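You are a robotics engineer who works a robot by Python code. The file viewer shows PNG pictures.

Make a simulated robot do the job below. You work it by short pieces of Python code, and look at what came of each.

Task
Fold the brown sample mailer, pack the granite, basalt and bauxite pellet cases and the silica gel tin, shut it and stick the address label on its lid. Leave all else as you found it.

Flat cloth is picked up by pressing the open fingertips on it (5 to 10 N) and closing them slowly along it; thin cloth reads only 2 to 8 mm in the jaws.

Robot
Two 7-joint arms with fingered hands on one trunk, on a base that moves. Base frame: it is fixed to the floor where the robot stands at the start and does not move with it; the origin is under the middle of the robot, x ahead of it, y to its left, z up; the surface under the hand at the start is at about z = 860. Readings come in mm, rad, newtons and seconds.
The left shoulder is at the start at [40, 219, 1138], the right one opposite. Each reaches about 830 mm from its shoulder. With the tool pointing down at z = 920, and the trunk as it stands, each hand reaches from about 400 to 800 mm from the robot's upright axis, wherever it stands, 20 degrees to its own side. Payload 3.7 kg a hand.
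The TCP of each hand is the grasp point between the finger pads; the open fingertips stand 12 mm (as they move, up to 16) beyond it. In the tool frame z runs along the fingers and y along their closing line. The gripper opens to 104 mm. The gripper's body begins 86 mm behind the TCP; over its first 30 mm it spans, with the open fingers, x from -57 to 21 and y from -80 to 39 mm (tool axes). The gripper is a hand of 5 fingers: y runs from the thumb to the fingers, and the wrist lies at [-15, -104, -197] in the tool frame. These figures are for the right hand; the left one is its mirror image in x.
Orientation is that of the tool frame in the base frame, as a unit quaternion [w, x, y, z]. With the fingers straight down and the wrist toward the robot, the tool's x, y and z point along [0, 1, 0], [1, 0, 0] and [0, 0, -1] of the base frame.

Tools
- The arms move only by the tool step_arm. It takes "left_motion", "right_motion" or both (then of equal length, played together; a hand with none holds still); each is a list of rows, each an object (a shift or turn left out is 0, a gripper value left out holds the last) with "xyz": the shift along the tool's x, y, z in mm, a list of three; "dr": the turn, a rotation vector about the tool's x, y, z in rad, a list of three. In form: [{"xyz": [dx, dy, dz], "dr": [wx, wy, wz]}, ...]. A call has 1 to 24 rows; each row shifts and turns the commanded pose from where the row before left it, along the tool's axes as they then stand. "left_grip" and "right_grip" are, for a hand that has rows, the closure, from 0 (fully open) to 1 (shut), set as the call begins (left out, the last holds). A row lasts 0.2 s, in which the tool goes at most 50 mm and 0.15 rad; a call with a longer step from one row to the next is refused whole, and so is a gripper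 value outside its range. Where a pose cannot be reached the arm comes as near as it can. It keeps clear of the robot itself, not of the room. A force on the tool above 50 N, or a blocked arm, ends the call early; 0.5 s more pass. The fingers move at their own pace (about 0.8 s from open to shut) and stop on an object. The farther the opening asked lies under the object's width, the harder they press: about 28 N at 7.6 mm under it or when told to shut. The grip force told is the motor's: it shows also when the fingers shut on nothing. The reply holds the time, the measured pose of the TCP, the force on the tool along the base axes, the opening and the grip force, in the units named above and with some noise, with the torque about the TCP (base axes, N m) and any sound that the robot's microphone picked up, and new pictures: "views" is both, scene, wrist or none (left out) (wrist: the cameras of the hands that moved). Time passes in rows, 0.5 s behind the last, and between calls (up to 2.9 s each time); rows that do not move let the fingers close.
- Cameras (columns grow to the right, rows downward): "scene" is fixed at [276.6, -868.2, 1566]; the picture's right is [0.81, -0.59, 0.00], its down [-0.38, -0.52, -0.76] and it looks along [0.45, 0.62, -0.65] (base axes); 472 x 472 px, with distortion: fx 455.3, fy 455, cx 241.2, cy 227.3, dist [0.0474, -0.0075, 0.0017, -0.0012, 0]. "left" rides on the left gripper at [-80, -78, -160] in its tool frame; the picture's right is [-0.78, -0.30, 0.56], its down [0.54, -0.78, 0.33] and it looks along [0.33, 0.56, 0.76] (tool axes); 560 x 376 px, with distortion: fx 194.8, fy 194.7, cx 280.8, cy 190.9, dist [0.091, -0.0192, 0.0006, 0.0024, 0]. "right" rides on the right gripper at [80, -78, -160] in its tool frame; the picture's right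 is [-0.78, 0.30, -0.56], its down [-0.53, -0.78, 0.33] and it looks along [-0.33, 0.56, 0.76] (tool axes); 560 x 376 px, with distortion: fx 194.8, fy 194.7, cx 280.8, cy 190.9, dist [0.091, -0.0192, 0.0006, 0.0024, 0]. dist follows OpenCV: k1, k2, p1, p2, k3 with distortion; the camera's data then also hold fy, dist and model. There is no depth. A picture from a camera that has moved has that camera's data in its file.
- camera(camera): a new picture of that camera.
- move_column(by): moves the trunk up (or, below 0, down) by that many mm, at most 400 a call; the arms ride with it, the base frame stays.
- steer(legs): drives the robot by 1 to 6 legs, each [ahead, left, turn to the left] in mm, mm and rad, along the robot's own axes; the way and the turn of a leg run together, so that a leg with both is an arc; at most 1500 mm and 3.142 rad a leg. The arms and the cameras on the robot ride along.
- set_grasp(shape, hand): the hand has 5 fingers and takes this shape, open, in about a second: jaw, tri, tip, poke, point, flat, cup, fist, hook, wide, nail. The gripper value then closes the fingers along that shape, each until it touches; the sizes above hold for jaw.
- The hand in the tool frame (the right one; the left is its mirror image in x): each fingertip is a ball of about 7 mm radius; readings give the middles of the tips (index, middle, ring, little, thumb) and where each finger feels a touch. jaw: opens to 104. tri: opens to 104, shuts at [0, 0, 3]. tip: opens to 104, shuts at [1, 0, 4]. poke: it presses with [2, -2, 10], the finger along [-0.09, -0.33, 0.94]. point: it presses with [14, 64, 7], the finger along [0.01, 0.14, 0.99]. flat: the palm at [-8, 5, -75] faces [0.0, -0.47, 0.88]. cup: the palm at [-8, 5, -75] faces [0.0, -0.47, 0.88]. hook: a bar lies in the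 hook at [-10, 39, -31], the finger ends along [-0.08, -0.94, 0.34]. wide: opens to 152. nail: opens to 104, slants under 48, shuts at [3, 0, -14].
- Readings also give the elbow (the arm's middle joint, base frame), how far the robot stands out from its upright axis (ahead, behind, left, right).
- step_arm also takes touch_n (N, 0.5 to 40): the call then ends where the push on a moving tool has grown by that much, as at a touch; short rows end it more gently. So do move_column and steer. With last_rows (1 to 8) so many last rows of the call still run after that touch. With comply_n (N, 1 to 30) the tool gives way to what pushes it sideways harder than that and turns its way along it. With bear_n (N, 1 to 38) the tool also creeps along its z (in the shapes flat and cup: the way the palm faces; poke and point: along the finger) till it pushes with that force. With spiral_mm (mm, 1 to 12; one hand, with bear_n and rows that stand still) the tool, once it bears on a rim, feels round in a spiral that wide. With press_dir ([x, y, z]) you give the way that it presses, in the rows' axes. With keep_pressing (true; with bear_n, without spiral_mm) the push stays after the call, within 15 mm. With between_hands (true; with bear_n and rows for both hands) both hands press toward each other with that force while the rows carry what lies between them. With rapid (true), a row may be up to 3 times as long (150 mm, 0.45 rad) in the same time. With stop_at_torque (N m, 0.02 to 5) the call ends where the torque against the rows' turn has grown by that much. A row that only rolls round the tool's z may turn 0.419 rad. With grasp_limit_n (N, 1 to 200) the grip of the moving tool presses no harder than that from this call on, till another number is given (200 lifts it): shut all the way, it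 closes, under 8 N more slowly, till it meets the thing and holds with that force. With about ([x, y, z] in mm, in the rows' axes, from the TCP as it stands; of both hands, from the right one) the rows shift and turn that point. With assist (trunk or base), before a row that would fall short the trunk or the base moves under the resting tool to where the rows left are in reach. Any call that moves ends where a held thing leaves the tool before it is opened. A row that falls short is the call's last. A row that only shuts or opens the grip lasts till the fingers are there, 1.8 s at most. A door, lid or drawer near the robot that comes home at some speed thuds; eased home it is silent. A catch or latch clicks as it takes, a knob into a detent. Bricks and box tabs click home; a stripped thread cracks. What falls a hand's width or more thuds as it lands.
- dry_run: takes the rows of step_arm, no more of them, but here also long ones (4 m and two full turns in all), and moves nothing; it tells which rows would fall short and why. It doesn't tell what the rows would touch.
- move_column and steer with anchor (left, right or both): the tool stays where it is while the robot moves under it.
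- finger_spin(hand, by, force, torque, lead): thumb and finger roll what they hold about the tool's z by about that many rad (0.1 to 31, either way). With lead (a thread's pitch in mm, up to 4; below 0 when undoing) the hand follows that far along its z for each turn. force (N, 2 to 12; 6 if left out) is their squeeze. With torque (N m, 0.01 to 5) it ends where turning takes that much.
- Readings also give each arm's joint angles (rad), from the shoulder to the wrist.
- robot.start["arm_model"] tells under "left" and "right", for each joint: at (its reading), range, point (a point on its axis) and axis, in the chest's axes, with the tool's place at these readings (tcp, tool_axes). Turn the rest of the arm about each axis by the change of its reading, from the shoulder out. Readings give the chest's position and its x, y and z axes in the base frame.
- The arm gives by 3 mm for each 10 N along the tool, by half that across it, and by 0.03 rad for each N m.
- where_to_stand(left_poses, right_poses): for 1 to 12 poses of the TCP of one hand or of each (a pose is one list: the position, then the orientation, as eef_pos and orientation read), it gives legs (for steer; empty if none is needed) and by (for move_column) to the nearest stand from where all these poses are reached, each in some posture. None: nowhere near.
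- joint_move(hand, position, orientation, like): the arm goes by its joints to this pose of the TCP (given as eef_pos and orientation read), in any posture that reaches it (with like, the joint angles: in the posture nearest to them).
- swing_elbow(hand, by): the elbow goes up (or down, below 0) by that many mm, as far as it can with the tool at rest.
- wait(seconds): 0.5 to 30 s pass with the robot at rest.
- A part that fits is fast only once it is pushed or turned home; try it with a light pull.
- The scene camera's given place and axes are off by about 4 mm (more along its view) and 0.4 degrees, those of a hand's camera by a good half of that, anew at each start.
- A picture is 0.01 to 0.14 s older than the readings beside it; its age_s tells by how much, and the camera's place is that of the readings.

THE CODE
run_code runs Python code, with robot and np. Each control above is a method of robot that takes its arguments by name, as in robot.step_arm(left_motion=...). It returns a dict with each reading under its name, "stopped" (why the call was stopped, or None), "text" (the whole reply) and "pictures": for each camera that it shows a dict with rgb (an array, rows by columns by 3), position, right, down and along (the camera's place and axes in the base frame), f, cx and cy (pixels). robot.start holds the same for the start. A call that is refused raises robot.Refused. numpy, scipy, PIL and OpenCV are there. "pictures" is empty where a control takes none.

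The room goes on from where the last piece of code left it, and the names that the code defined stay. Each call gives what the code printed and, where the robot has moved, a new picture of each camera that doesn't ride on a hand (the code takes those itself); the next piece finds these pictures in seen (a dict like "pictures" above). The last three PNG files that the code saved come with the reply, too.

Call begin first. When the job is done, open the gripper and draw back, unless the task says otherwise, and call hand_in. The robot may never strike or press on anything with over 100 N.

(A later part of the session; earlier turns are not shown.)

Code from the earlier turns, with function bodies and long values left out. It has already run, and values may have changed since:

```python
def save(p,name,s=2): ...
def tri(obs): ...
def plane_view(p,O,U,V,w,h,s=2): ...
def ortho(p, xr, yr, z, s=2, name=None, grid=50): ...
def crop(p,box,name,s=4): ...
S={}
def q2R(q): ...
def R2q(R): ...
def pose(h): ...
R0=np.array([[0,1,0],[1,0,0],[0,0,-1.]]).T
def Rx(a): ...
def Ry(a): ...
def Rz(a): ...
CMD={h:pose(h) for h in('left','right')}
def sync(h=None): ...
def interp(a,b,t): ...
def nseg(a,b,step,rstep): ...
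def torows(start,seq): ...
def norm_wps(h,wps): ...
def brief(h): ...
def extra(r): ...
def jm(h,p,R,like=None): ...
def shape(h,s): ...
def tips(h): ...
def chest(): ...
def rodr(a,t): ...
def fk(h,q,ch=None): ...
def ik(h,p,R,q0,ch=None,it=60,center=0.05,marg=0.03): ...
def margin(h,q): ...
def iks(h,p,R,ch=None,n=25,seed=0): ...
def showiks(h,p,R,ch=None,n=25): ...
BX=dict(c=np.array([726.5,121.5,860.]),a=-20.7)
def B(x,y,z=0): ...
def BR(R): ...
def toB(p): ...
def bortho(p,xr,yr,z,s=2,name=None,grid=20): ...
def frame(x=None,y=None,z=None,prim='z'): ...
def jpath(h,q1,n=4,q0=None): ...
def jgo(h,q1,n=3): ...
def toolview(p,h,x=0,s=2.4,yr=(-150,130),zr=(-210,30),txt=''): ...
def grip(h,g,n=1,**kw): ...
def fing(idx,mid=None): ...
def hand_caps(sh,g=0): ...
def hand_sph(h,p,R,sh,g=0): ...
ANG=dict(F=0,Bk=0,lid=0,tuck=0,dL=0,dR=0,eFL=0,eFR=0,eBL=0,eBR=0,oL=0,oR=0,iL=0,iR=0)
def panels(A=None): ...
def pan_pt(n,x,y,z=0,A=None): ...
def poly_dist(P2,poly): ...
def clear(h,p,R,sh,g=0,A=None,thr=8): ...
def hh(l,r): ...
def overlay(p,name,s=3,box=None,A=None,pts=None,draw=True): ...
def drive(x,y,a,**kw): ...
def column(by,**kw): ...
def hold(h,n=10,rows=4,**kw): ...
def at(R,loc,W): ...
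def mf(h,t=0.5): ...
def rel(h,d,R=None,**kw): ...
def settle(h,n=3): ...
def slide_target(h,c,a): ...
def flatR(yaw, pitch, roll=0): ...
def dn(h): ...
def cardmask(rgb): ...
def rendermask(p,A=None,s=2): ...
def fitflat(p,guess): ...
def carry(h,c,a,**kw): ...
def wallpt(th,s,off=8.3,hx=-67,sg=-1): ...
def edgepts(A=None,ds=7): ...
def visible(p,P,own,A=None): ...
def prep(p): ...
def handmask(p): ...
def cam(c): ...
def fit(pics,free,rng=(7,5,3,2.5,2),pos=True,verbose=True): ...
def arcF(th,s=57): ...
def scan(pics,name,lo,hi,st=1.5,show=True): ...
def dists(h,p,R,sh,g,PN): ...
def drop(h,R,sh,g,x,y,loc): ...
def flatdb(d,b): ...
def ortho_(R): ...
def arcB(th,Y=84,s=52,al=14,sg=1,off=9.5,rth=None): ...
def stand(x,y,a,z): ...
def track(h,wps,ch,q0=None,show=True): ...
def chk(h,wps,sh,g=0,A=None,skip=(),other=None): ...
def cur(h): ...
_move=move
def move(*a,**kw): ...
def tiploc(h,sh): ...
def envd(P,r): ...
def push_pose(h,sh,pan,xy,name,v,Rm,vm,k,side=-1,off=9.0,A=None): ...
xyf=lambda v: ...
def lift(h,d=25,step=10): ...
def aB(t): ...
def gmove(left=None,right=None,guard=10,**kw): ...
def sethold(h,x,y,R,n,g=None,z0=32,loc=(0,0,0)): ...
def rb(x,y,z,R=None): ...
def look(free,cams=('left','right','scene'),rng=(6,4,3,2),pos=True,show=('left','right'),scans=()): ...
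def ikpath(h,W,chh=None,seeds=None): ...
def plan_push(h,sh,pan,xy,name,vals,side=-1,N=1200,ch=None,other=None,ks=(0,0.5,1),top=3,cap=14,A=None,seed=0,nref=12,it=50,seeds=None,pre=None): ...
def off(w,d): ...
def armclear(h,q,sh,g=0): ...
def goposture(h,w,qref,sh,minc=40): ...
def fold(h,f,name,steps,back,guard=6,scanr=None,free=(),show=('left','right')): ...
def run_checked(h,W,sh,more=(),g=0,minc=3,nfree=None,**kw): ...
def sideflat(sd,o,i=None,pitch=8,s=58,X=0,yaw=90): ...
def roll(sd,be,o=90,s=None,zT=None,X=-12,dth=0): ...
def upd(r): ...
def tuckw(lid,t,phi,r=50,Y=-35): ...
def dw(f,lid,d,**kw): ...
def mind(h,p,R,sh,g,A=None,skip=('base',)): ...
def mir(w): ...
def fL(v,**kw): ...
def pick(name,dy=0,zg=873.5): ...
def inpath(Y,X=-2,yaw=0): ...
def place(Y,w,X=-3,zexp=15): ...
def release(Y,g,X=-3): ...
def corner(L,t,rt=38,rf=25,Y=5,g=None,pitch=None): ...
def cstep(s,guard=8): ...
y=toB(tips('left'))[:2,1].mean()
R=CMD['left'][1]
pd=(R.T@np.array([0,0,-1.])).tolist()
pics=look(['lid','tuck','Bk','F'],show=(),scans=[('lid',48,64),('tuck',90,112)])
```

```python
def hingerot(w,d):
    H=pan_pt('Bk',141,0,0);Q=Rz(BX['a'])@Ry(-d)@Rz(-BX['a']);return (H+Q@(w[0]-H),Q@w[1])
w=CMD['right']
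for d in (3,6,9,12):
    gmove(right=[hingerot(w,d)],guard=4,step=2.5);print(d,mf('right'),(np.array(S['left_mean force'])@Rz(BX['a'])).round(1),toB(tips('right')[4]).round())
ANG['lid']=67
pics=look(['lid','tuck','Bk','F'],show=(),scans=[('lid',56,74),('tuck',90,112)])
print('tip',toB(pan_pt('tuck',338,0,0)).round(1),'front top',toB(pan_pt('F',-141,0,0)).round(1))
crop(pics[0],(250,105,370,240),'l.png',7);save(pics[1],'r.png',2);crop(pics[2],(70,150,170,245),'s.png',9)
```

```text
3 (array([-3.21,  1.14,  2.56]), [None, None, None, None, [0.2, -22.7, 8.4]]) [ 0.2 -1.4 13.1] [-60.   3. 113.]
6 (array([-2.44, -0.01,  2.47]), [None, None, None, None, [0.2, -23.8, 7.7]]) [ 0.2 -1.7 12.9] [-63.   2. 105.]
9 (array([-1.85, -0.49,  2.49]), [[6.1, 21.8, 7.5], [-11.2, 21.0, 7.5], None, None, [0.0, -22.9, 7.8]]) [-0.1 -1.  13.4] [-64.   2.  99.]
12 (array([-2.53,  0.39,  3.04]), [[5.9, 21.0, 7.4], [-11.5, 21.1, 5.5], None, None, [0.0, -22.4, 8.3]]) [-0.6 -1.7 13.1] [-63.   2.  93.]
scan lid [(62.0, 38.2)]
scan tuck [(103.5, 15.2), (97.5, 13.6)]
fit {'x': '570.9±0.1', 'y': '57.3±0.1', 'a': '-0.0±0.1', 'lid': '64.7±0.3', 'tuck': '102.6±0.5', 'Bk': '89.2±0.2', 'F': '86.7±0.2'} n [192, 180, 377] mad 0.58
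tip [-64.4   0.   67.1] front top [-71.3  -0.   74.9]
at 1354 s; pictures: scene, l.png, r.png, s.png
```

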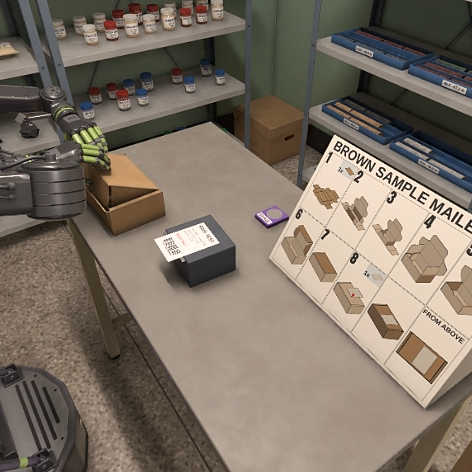

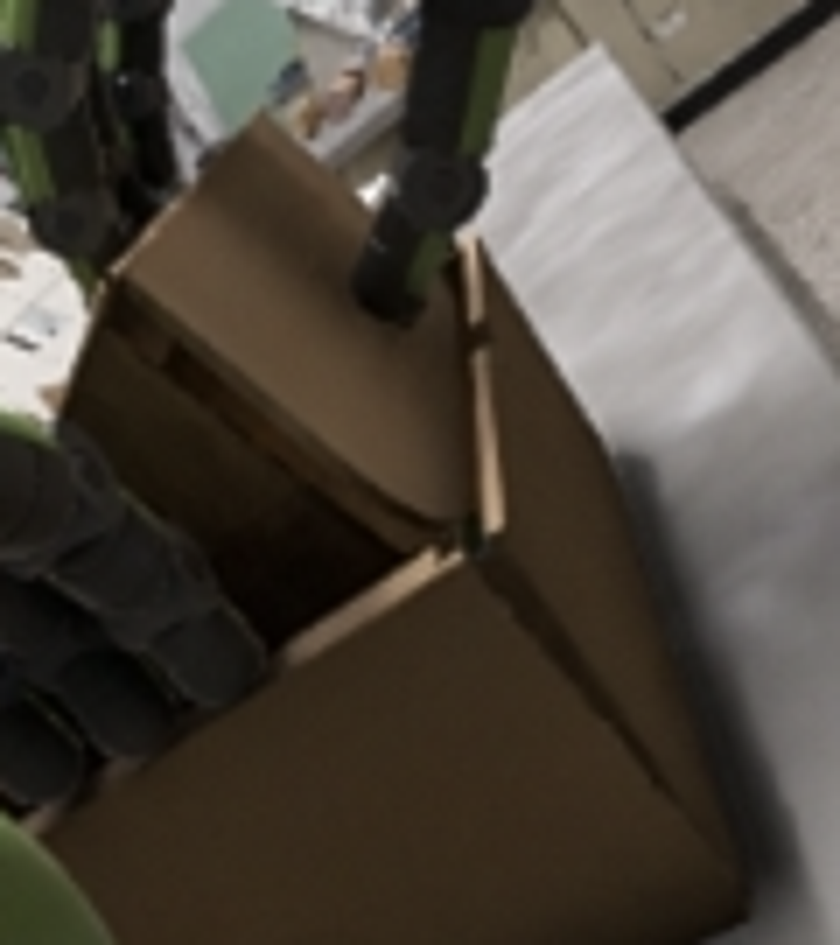

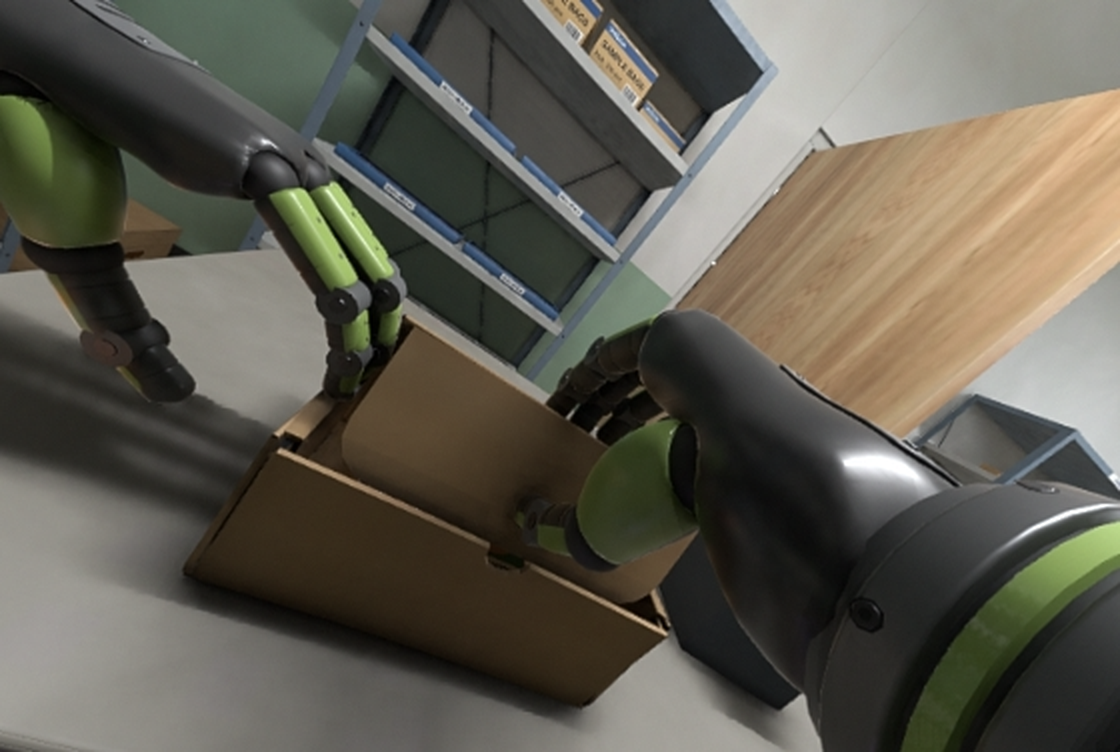

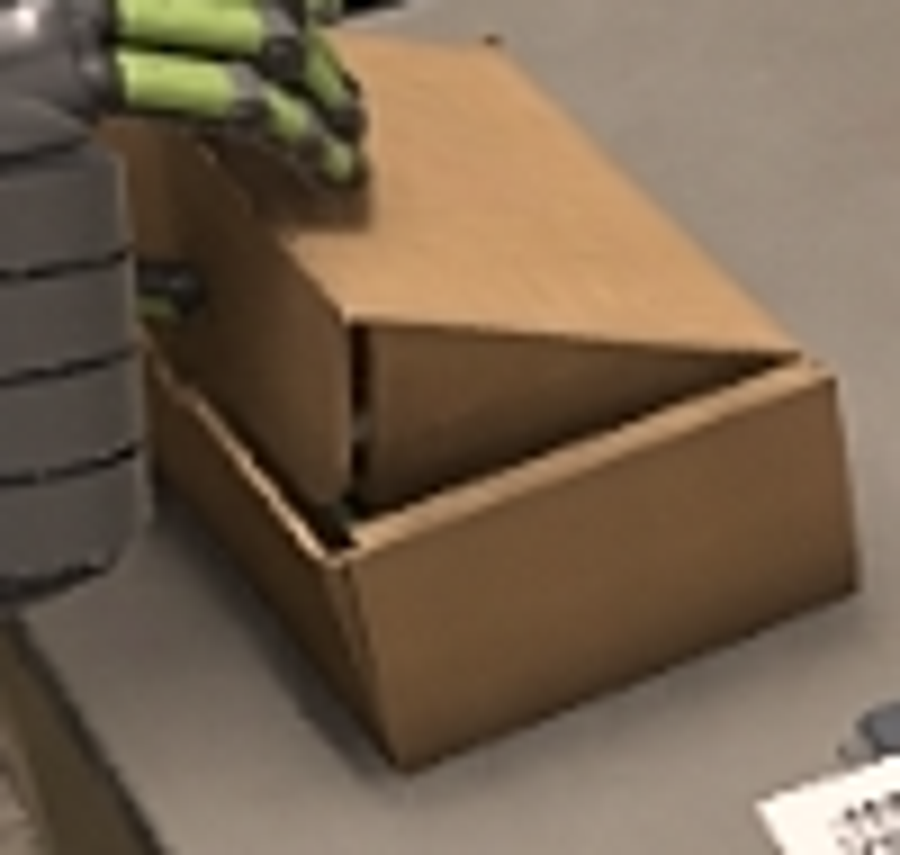

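```python
w=CMD['right']
gmove(right=[hingerot(w,4.5)],guard=5,step=2.5);print(mf('right'),toB(tips('right')).round()[[0,4]])
gcur=corner(55,105)[1]
for g in (0.56,0.48,0.38,0.25):
    p,R=CMD['right'];d=(gcur-g)*103/2
    for k in range(3):
        r=_move(right=[(p-R[:,1]*(d+1),R)],step=3,rg=g,quiet=True,touch_n=6)
        if not r['stopped']:break
        print(r['stopped'])
        if 'left the tool' not in r['stopped']:raise RuntimeError
    gcur=g;print(g,mf('right'),toB(tips('right')).round()[[0,4]].tolist(),(np.array(S['left_mean force'])@Rz(BX['a'])).round(1))
ANG['lid']=71
pics=look(['lid','Bk','F'],show=(),scans=[('lid',60,80)])
save(pics[1],'r.png',2);crop(pics[2],(70,150,170,245),'s.png',9)
```

```text
(array([-0.08, -0.46,  5.5 ]), [[6.0, 22.0, 6.0], [-11.2, 23.2, 6.4], None, None, [-0.3, -24.4, 8.1]]) [[-25.   9. 122.]
 [-65.   2.  83.]]
0.56 (array([0.35, 0.15, 6.07]), [[6.5, 25.9, 6.5], [-10.7, 26.2, 5.9], None, None, [0.2, -27.9, 8.5]]) [[-22.0, 9.0, 120.0], [-68.0, 3.0, 78.0]] [-1.3 -0.7 13.2]
0.48 (array([2.09, 0.56, 5.55]), [[5.6, 30.6, 5.8], [-11.0, 31.3, 5.9], [-27.5, 28.2, 3.5], None, None]) [[-24.0, 8.0, 120.0], [-74.0, 2.0, 71.0]] [-1.1 -0.9 13.4]
0.38 (array([2.49, 0.29, 6.06]), [[5.4, 37.0, 6.7], [-10.7, 36.7, 4.7], [-26.5, 35.2, 3.2], None, None]) [[-24.0, 8.0, 120.0], [-81.0, 3.0, 64.0]] [-1.2 -1.  13.7]
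0.25 (array([3.93, 1.09, 6.58]), [[5.8, 43.1, 5.0], [-10.5, 43.7, 5.2], [-28.1, 42.8, 2.0], None, None]) [[-24.0, 9.0, 121.0], [-91.0, 4.0, 54.0]] [-1.6 -1.1 14. ]
scan lid [(66.0, 33.2), (79.5, 16.8)]
fit {'x': '570.5±0.2', 'y': '56.8±0.1', 'a': '0.0±0.1', 'lid': '67.1±0.3', 'Bk': '89.7±0.2', 'F': '85.7±0.3'} n [156, 161, 366] mad 0.54
at 1362 s; pictures: scene, r.png, s.png
```

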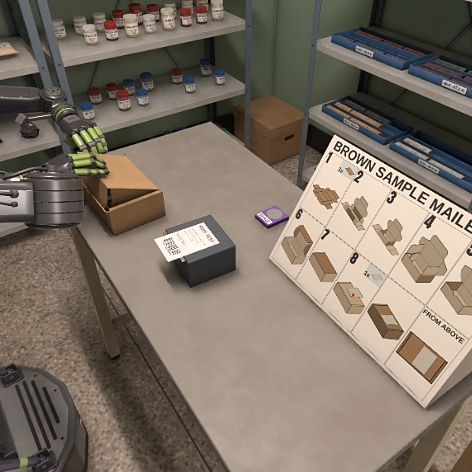

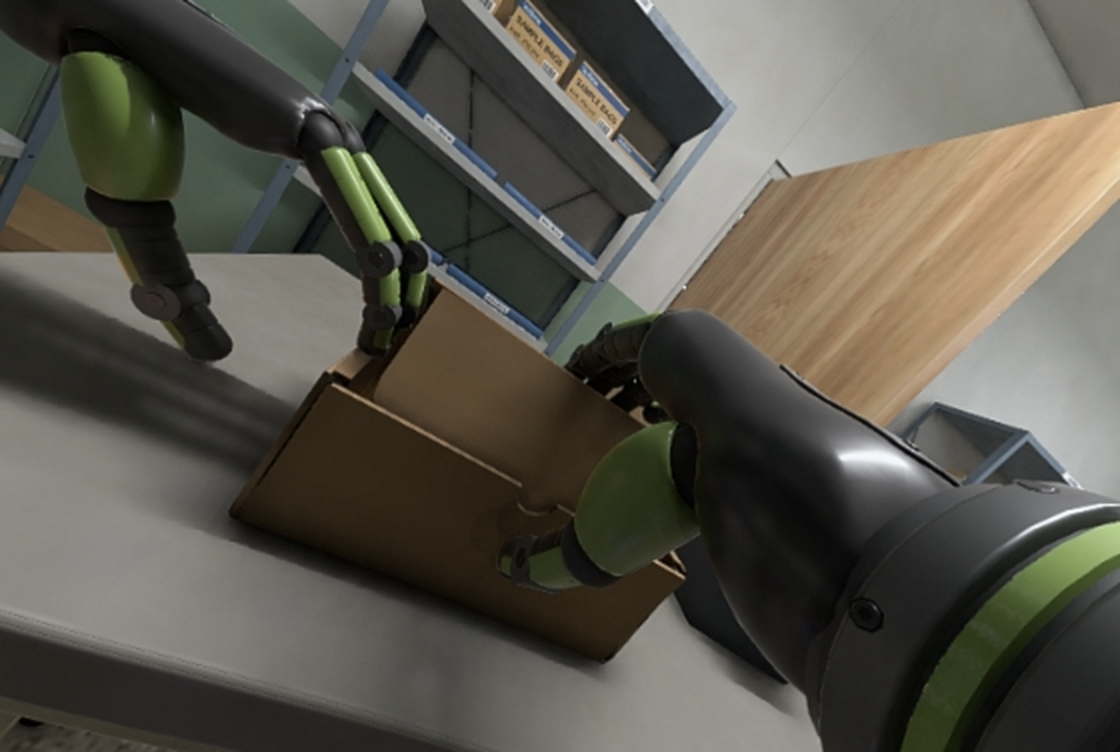

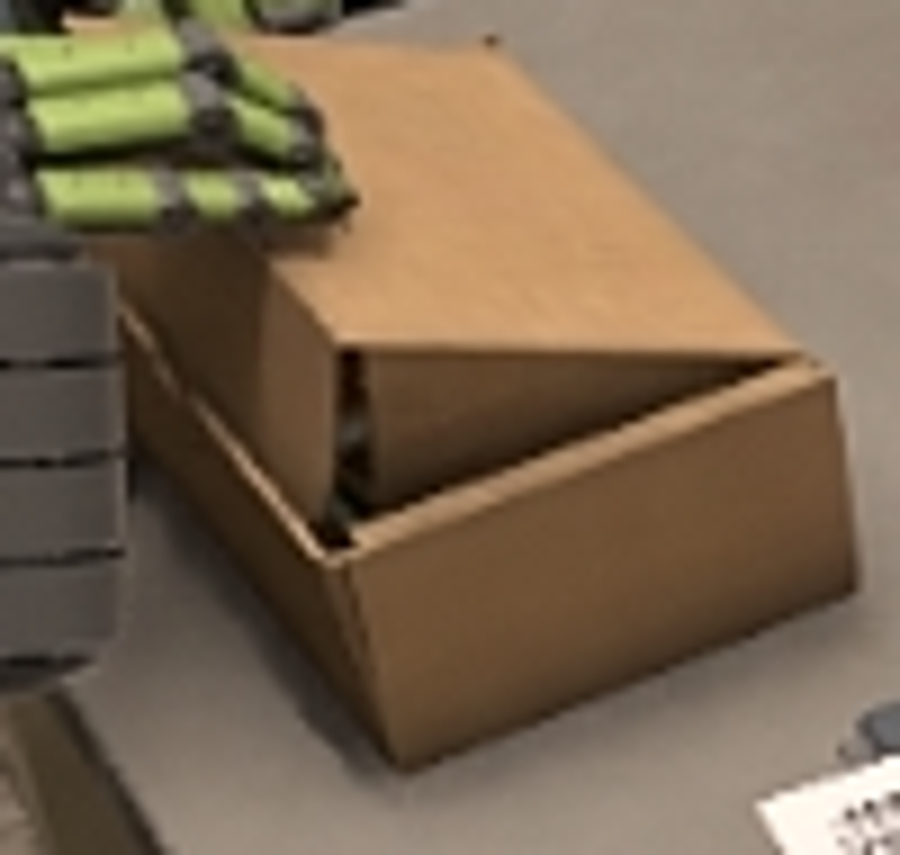

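```python
print(mf('left'),toB(tips('left')).round(1))
crop(pics[0],(230,130,370,290),'l.png',6)
p,R=CMD['right']
_move(left=[off(CMD['left'],[0,4,14]),off(CMD['left'],[0,30,40])],step=4,quiet=True);settle('left',2)
print(mf('left'),mf('right'))
pics=look(['lid','Bk','F'],show=(),scans=[('lid',60,80)])
save(pics[1],'r.png',2);crop(pics[0],(200,120,400,320),'l2.png',5)
```

```text
(array([-1.7 , -1.32, 14.01]), [[-6.4, 30.2, 7.1], [11.9, 31.9, 10.1], None, None, None]) [[-23.2 101.   78.8]
 [ -7.3 101.7  79.3]
 [  9.  105.5  83.4]
 [ 23.9 111.   93. ]
 [-19.3 155.4  38.9]]
(array([-0.1 ,  0.18, -0.1 ]), None) (array([-0.16,  0.17, -0.03]), None)
scan lid [(75.0, 24.7), (66.0, 20.1)]
fit {'x': '563.8±0.2', 'y': '76.5±0.4', 'a': '-1.0±0.1', 'lid': '73.1±0.4', 'Bk': '89.3±0.3', 'F': '87.9±0.2'} n [181, 45, 316] mad 0.43
at 1367 s; pictures: scene, l.png, r.png, l2.png
```

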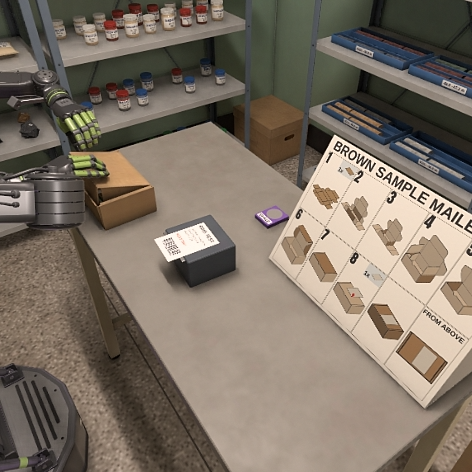

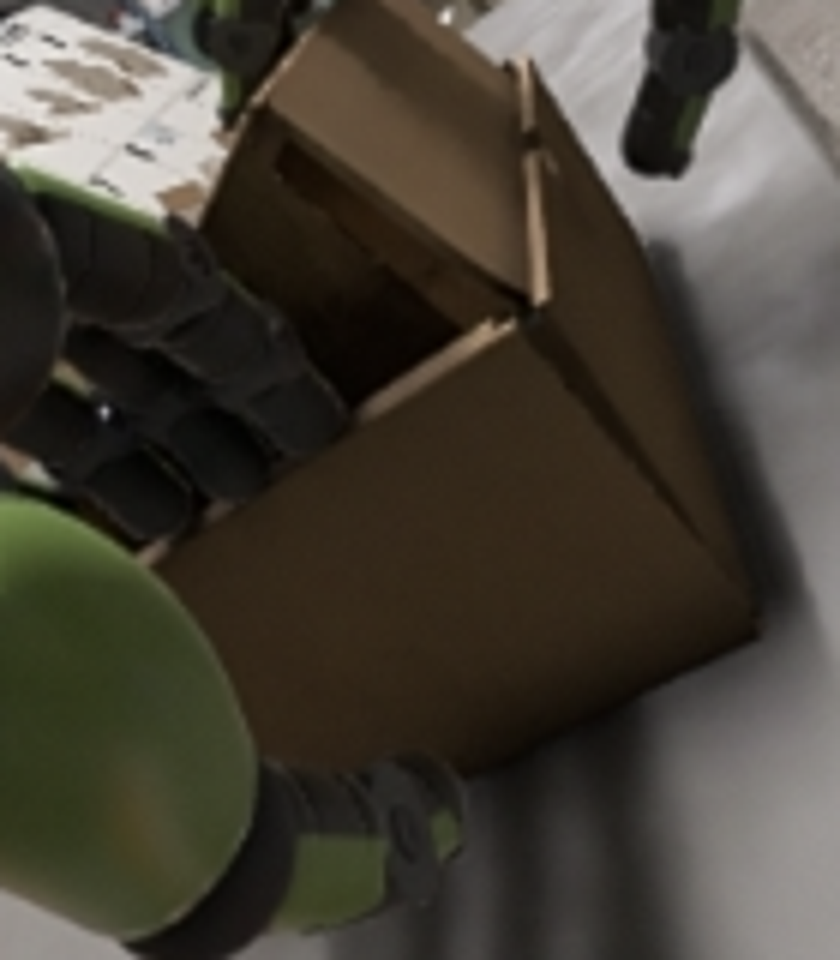

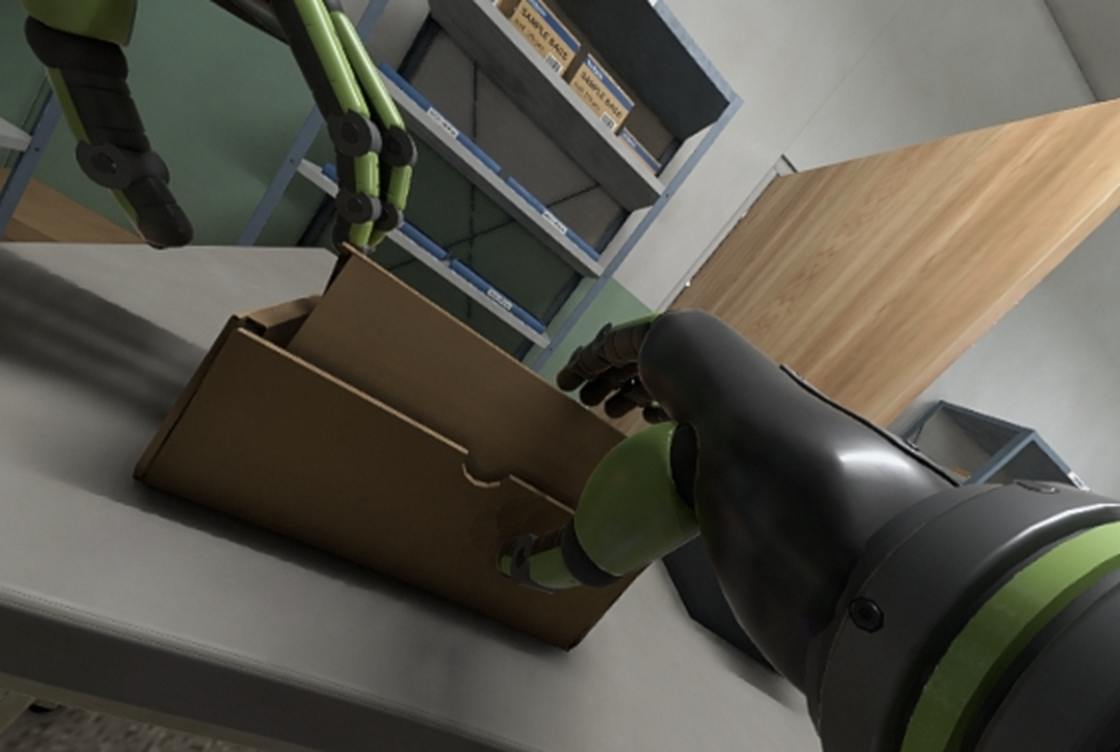

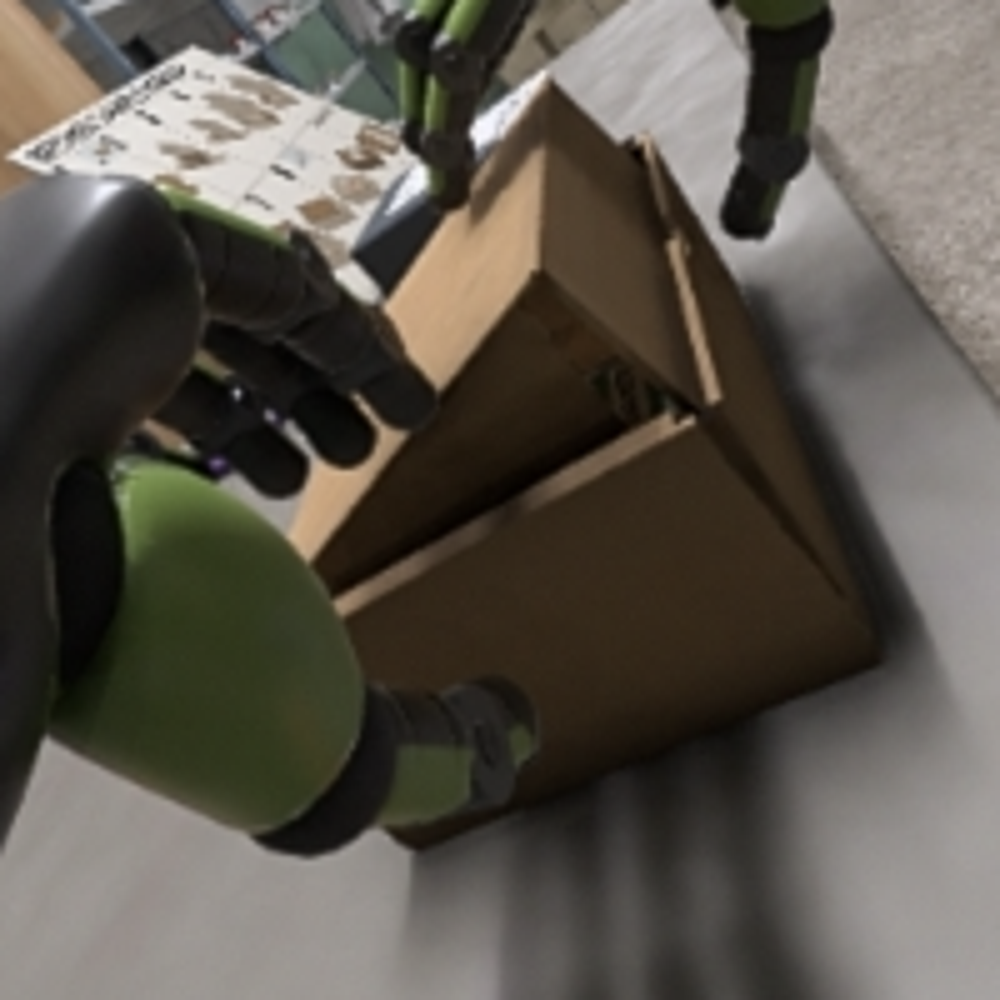

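```python
move(left=[off(CMD['left'],[-30,90,50])],step=20,quiet=True)
gmove(right=[off(CMD['right'],[-3,0,14])],guard=4)
ANG['tuck']=97;ANG['F']=86
pics=look(['lid','Bk'],show=('left',),scans=[('lid',62,82)])
def presslid(L,rf=18,Y=8,pitch=25): return corner(L,90,rf=rf,Y=Y,g=0.25,pitch=pitch)[0]
print(clear('right',*presslid(93),'jaw',0.25,{'lid':93,'tuck':88}))
gmove(right=[presslid(ANG['lid']-6)],guard=4)
for L in (74,77,80,83):
    r=_move(right=[presslid(L)],step=2,touch_n=12,quiet=True);print(L,mf('right'),toB(tips('right')[1]).round(1))
    if r['stopped']:break
ANG['lid']=L
pics=look(['lid','Bk','F'],show=(),scans=[('lid',70,90)])
crop(pics[2],(60,140,170,245),'s.png',9)
```

```text
scan lid [(72.5, 41.6), (63.5, 23.8)]
fit {'x': '564.0±0.1', 'y': '87.0±0.1', 'a': '-0.6±0.1', 'lid': '73.1±0.3', 'Bk': '89.3±0.2'} n [323, 171, 342] mad 0.45
{'lid': ('mid2', 0.3)}
74 (array([0.4 , 0.27, 1.78]), [[5.5, 43.4, 8.5], [-10.6, 42.6, 8.2], None, None, None]) [-37.4  -5.8 114.3]
77 (array([ 0.39, -0.06,  1.72]), [[6.8, 41.0, 8.9], [-10.5, 42.2, 9.1], None, None, None]) [-41.1  -4.3 107.6]
80 (array([0.29, 0.05, 1.29]), [[5.4, 41.7, 8.3], [-11.0, 42.5, 9.1], None, None, None]) [-43.   -4.6 103.3]
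83 (array([ 0.49, -0.42,  1.43]), [[6.3, 41.5, 10.1], [-11.6, 45.4, 11.3], None, None, None]) [-44.3  -4.8  98.5]
scan lid [(89.5, 50.2), (83.5, 48.4)]
fit {'x': '565.4±0.2', 'y': '88.8±0.2', 'a': '-1.3±0.1', 'lid': '91.6±0.6', 'Bk': '91.7±0.3', 'F': '87.2±0.3'} n [299, 180, 341] mad 0.58
at 1379 s; pictures: scene, l.png, s.png
```

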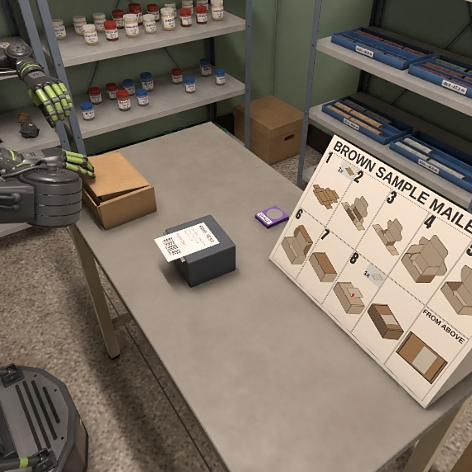

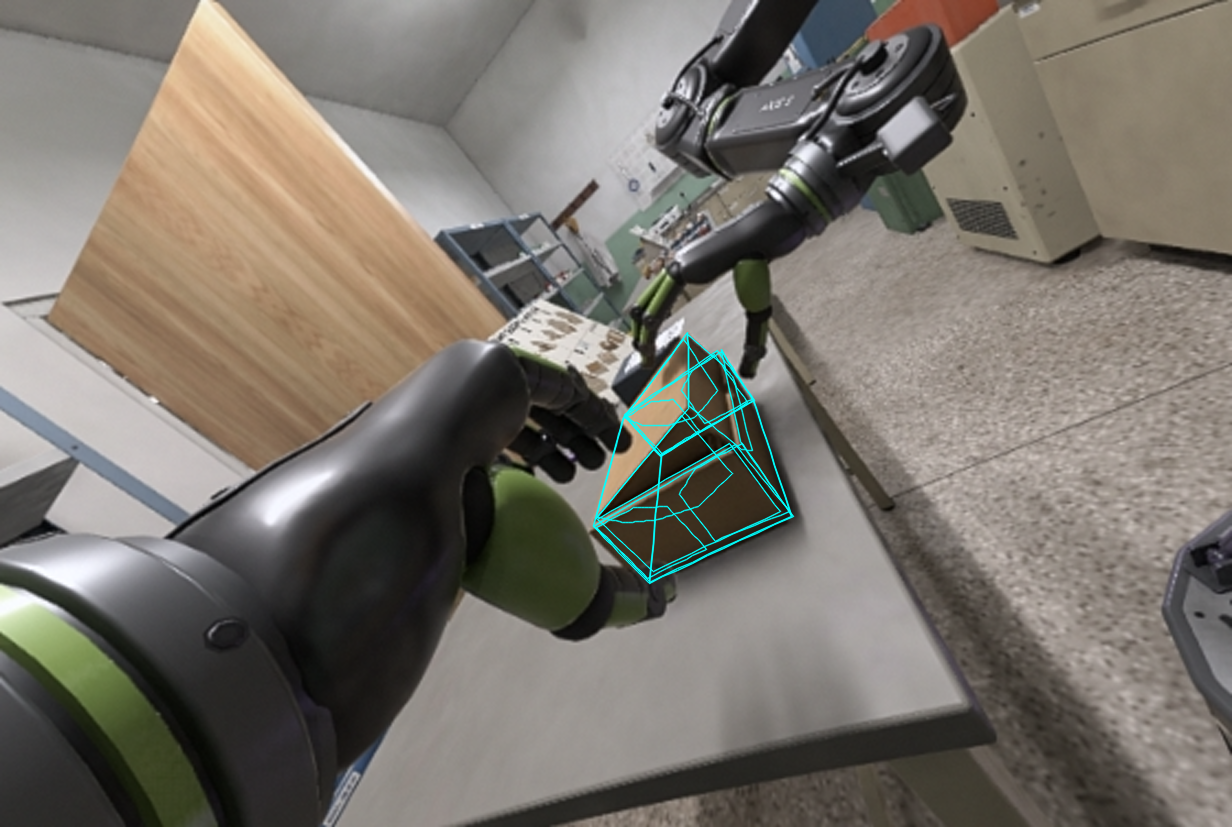

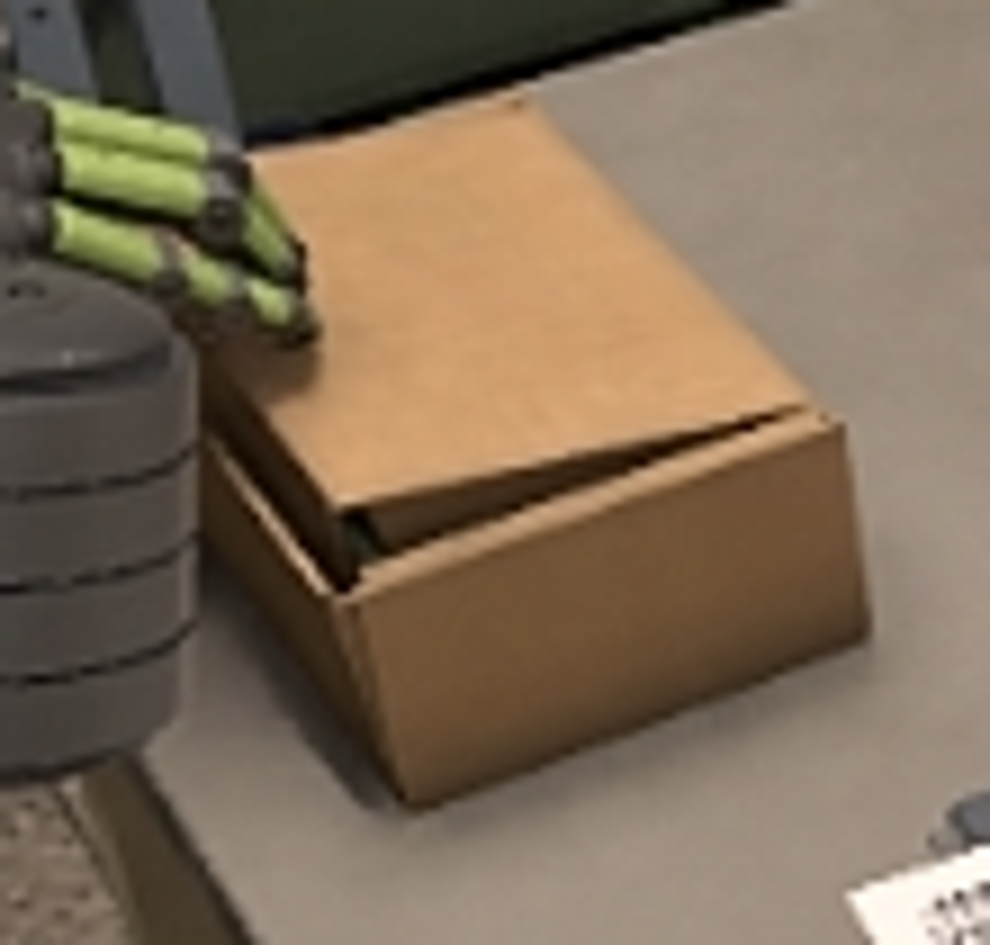

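```python
BX['c'][:2]=[564,87];BX['a']=-0.6;ANG['Bk']=89.5;ANG['F']=86
for L in (86,88,90,92,94,96,98):
    r=_move(right=[presslid(L)],step=1.5,touch_n=7,quiet=True);f=mf('right');print(L,f,toB(tips('right')[1]).round(1))
    if r['stopped'] or f[0][2]>7:break
ps=cam('scene');crop(ps,(60,140,170,245),'s.png',9)
crop(cam('left'),(240,120,400,290),'l.png',6)
```

```text
86 (array([-0.32,  0.36,  1.17]), [None, [-11.6, 46.7, 12.1], None, None, None]) [-42.1  -4.4  90.8]
88 (array([0.47, 0.01, 1.4 ]), [[5.9, 42.7, 9.2], [-10.5, 47.1, 11.7], None, None, None]) [-45.2  -3.8  87.7]
90 (array([0.55, 0.02, 1.15]), [None, [-11.2, 46.2, 12.4], None, None, None]) [-45.4  -4.5  83.3]
92 (array([-0.08,  0.24,  1.04]), [None, [-11.4, 47.1, 13.5], None, None, None]) [-46.3  -5.   80.1]
94 (array([-0.96,  0.69,  3.96]), [None, [-10.5, 46.6, 11.4], None, None, None]) [-45.7  -3.5  77.9]
96 (array([-2.14,  0.49,  7.81]), [[5.7, 43.0, 9.1], [-11.0, 47.9, 12.2], None, None, None]) [-47.3  -3.   76.8]
at 1388 s; pictures: scene, s.png, l.png
```

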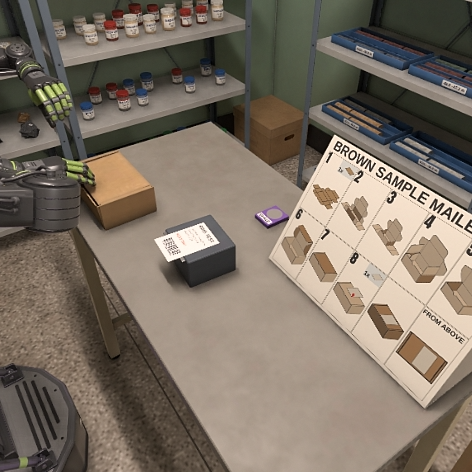

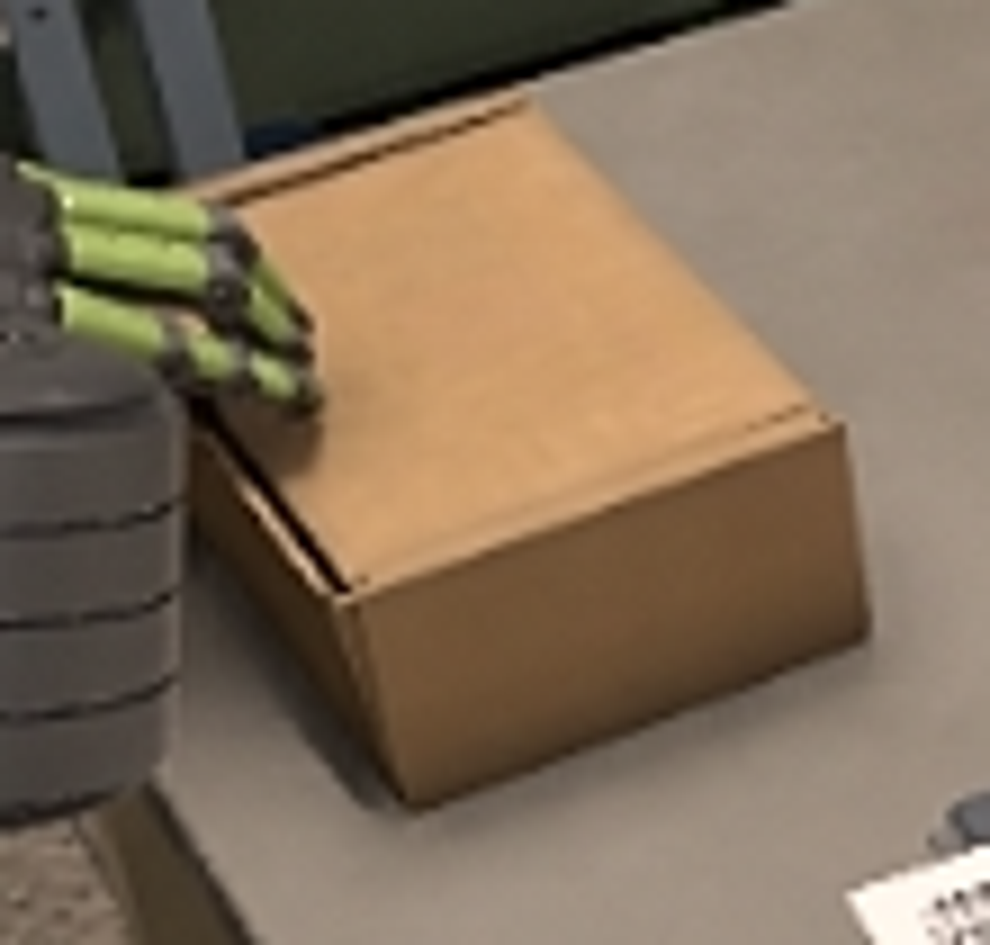

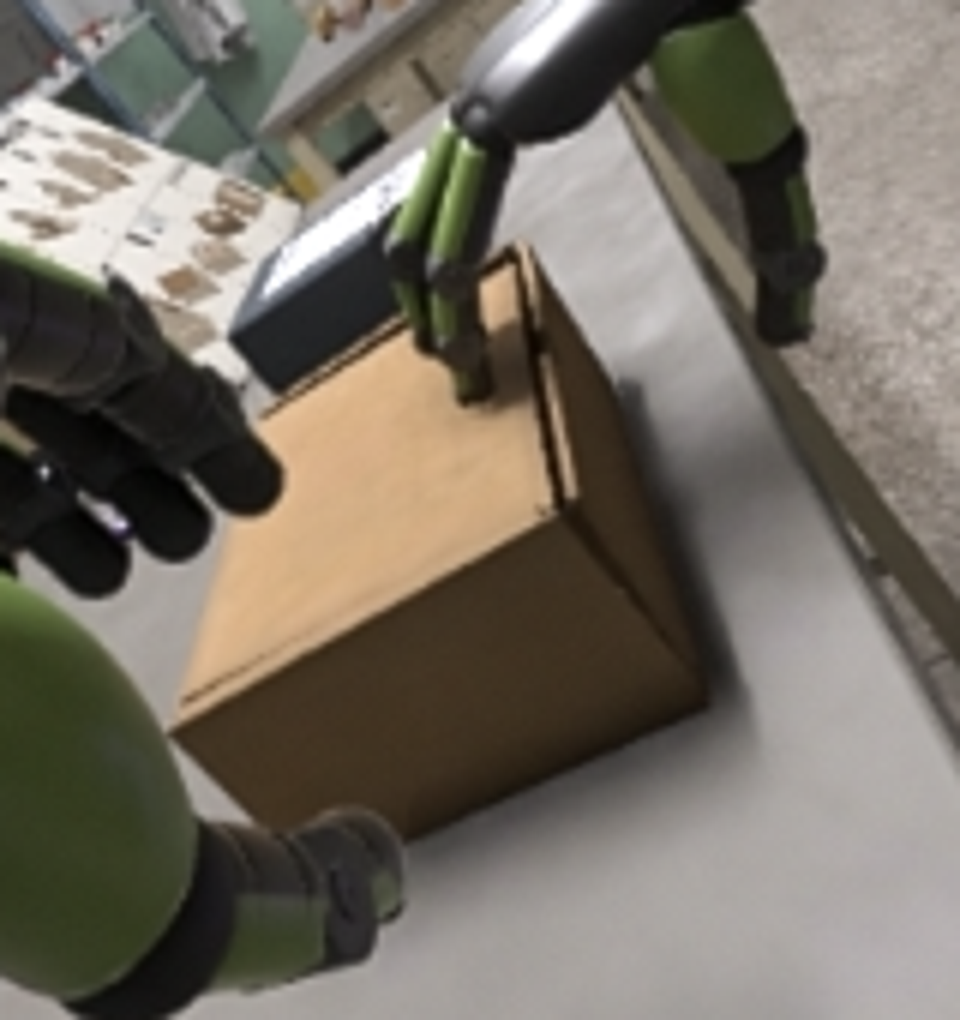

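```python
print(mf('right',3))
gmove(right=[off(CMD['right'],[0,0,18])],guard=12,step=2);print(mf('right'))
gmove(right=[off(CMD['right'],[-10,0,50])],guard=4,step=10)
move(right=[(B(-70,-110,190),BR(Ry(-5)@R0))],step=25,quiet=True);settle('right',4)
ANG.update(lid=90,tuck=87)
pics=look(['lid','Bk','F'],show=())
crop(pics[2],(60,140,170,245),'s.png',9);crop(pics[0],(240,120,400,290),'l.png',6);save(pics[1],'r.png',2)
```

```text
(array([-1.32, -0.17,  8.27]), [None, [-10.7, 46.9, 11.2], None, None, None])
(array([ 0.2 , -0.54,  0.12]), None)
fit {'x': '565.1±0.2', 'y': '87.1±0.1', 'a': '-1.0±0.1', 'lid': '92.3±0.3', 'Bk': '90.5±0.2', 'F': '87.3±0.2'} n [308, 353, 374] mad 0.49
at 1400 s; pictures: scene, s.png, l.png, r.png
```

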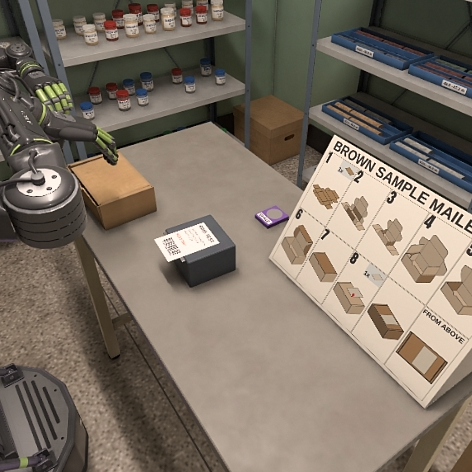

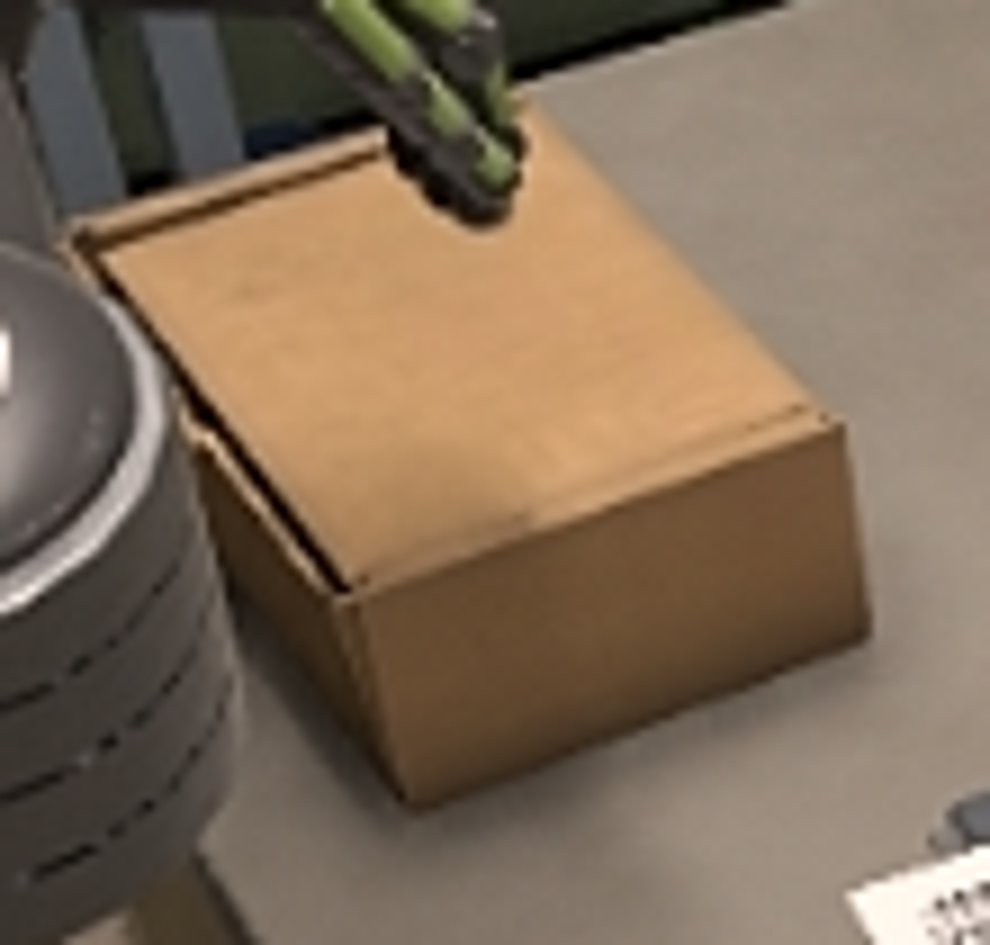

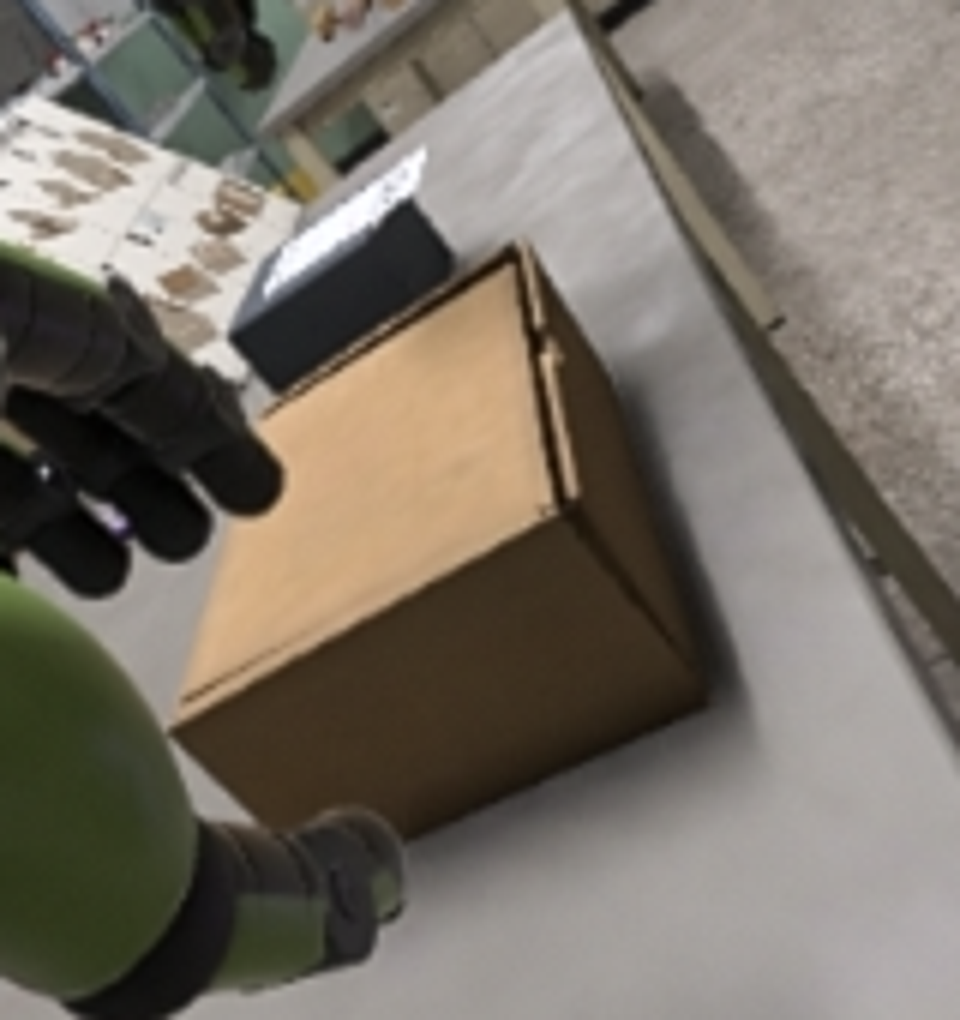

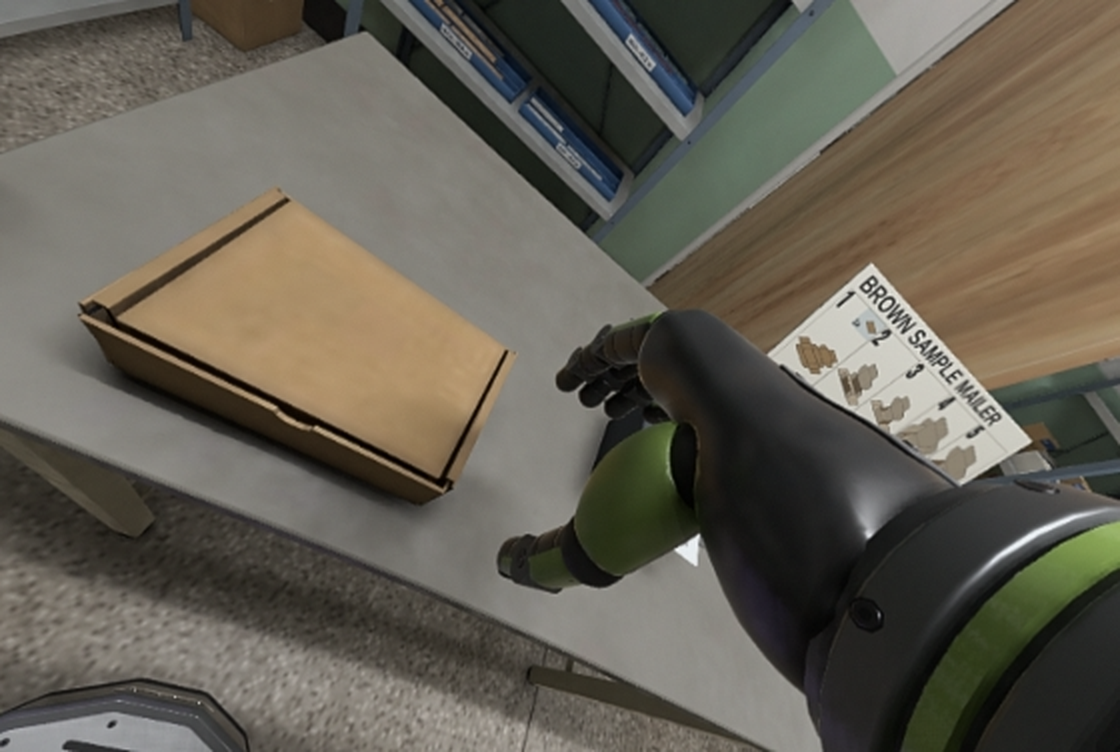

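```python
BXc=dict(c=BX['c'].copy(),a=BX['a'])
move(left=[rb(330,400,1080,Rz(-30)@R0)],step=30,quiet=True)
drive(40,-100,0)
W=[(np.array([540,-370,1030.]),Rz(15)@R0)]
r=move(right=W,dry=True);assert 'every row' in r['text']
move(right=W,step=30,quiet=True);settle('right',2)
p1=cam('right');save(p1,'r.png',2)
W=[(np.array([470,-380,960.]),Rz(25)@Ry(-25)@R0)]
r=move(right=W,dry=True);assert 'every row' in r['text'] and chk('right',W,'jaw',0.25)>20
move(right=W,step=30,quiet=True);settle('right',2)
p2=cam('right');save(p2,'r2.png',2)
ortho(p1,(510,730),(-320,-150),940,4,'o.png',grid=20)
```

```text
['stops so far: 1, the hardest at 52 N'] None [40.9, -106.5, 0.0] [42.1, -103.0, 1214.6]
every row is in reach
right fingertips at the last pose, as now bent (base frame): [[583.0, -352.0, 1028.0], [587.0, -369.0, 1028.0], [592.0, -384.0, 1031.0], [596.0, -400.0, 1046.0], [495.0, -382.0, 1029.0]]
every row is in reach
right fingertips at the last pose, as now bent (base frame): [[509.0, -359.0, 976.0], [516.0, -374.0, 976.0], [522.0, -389.0, 979.0], [523.0, -406.0, 993.0], [434.0, -400.0, 937.0]]
right [(59.6, 'disp', 'idx2')]
at 1411 s; pictures: scene, r.png, r2.png, o.png
```

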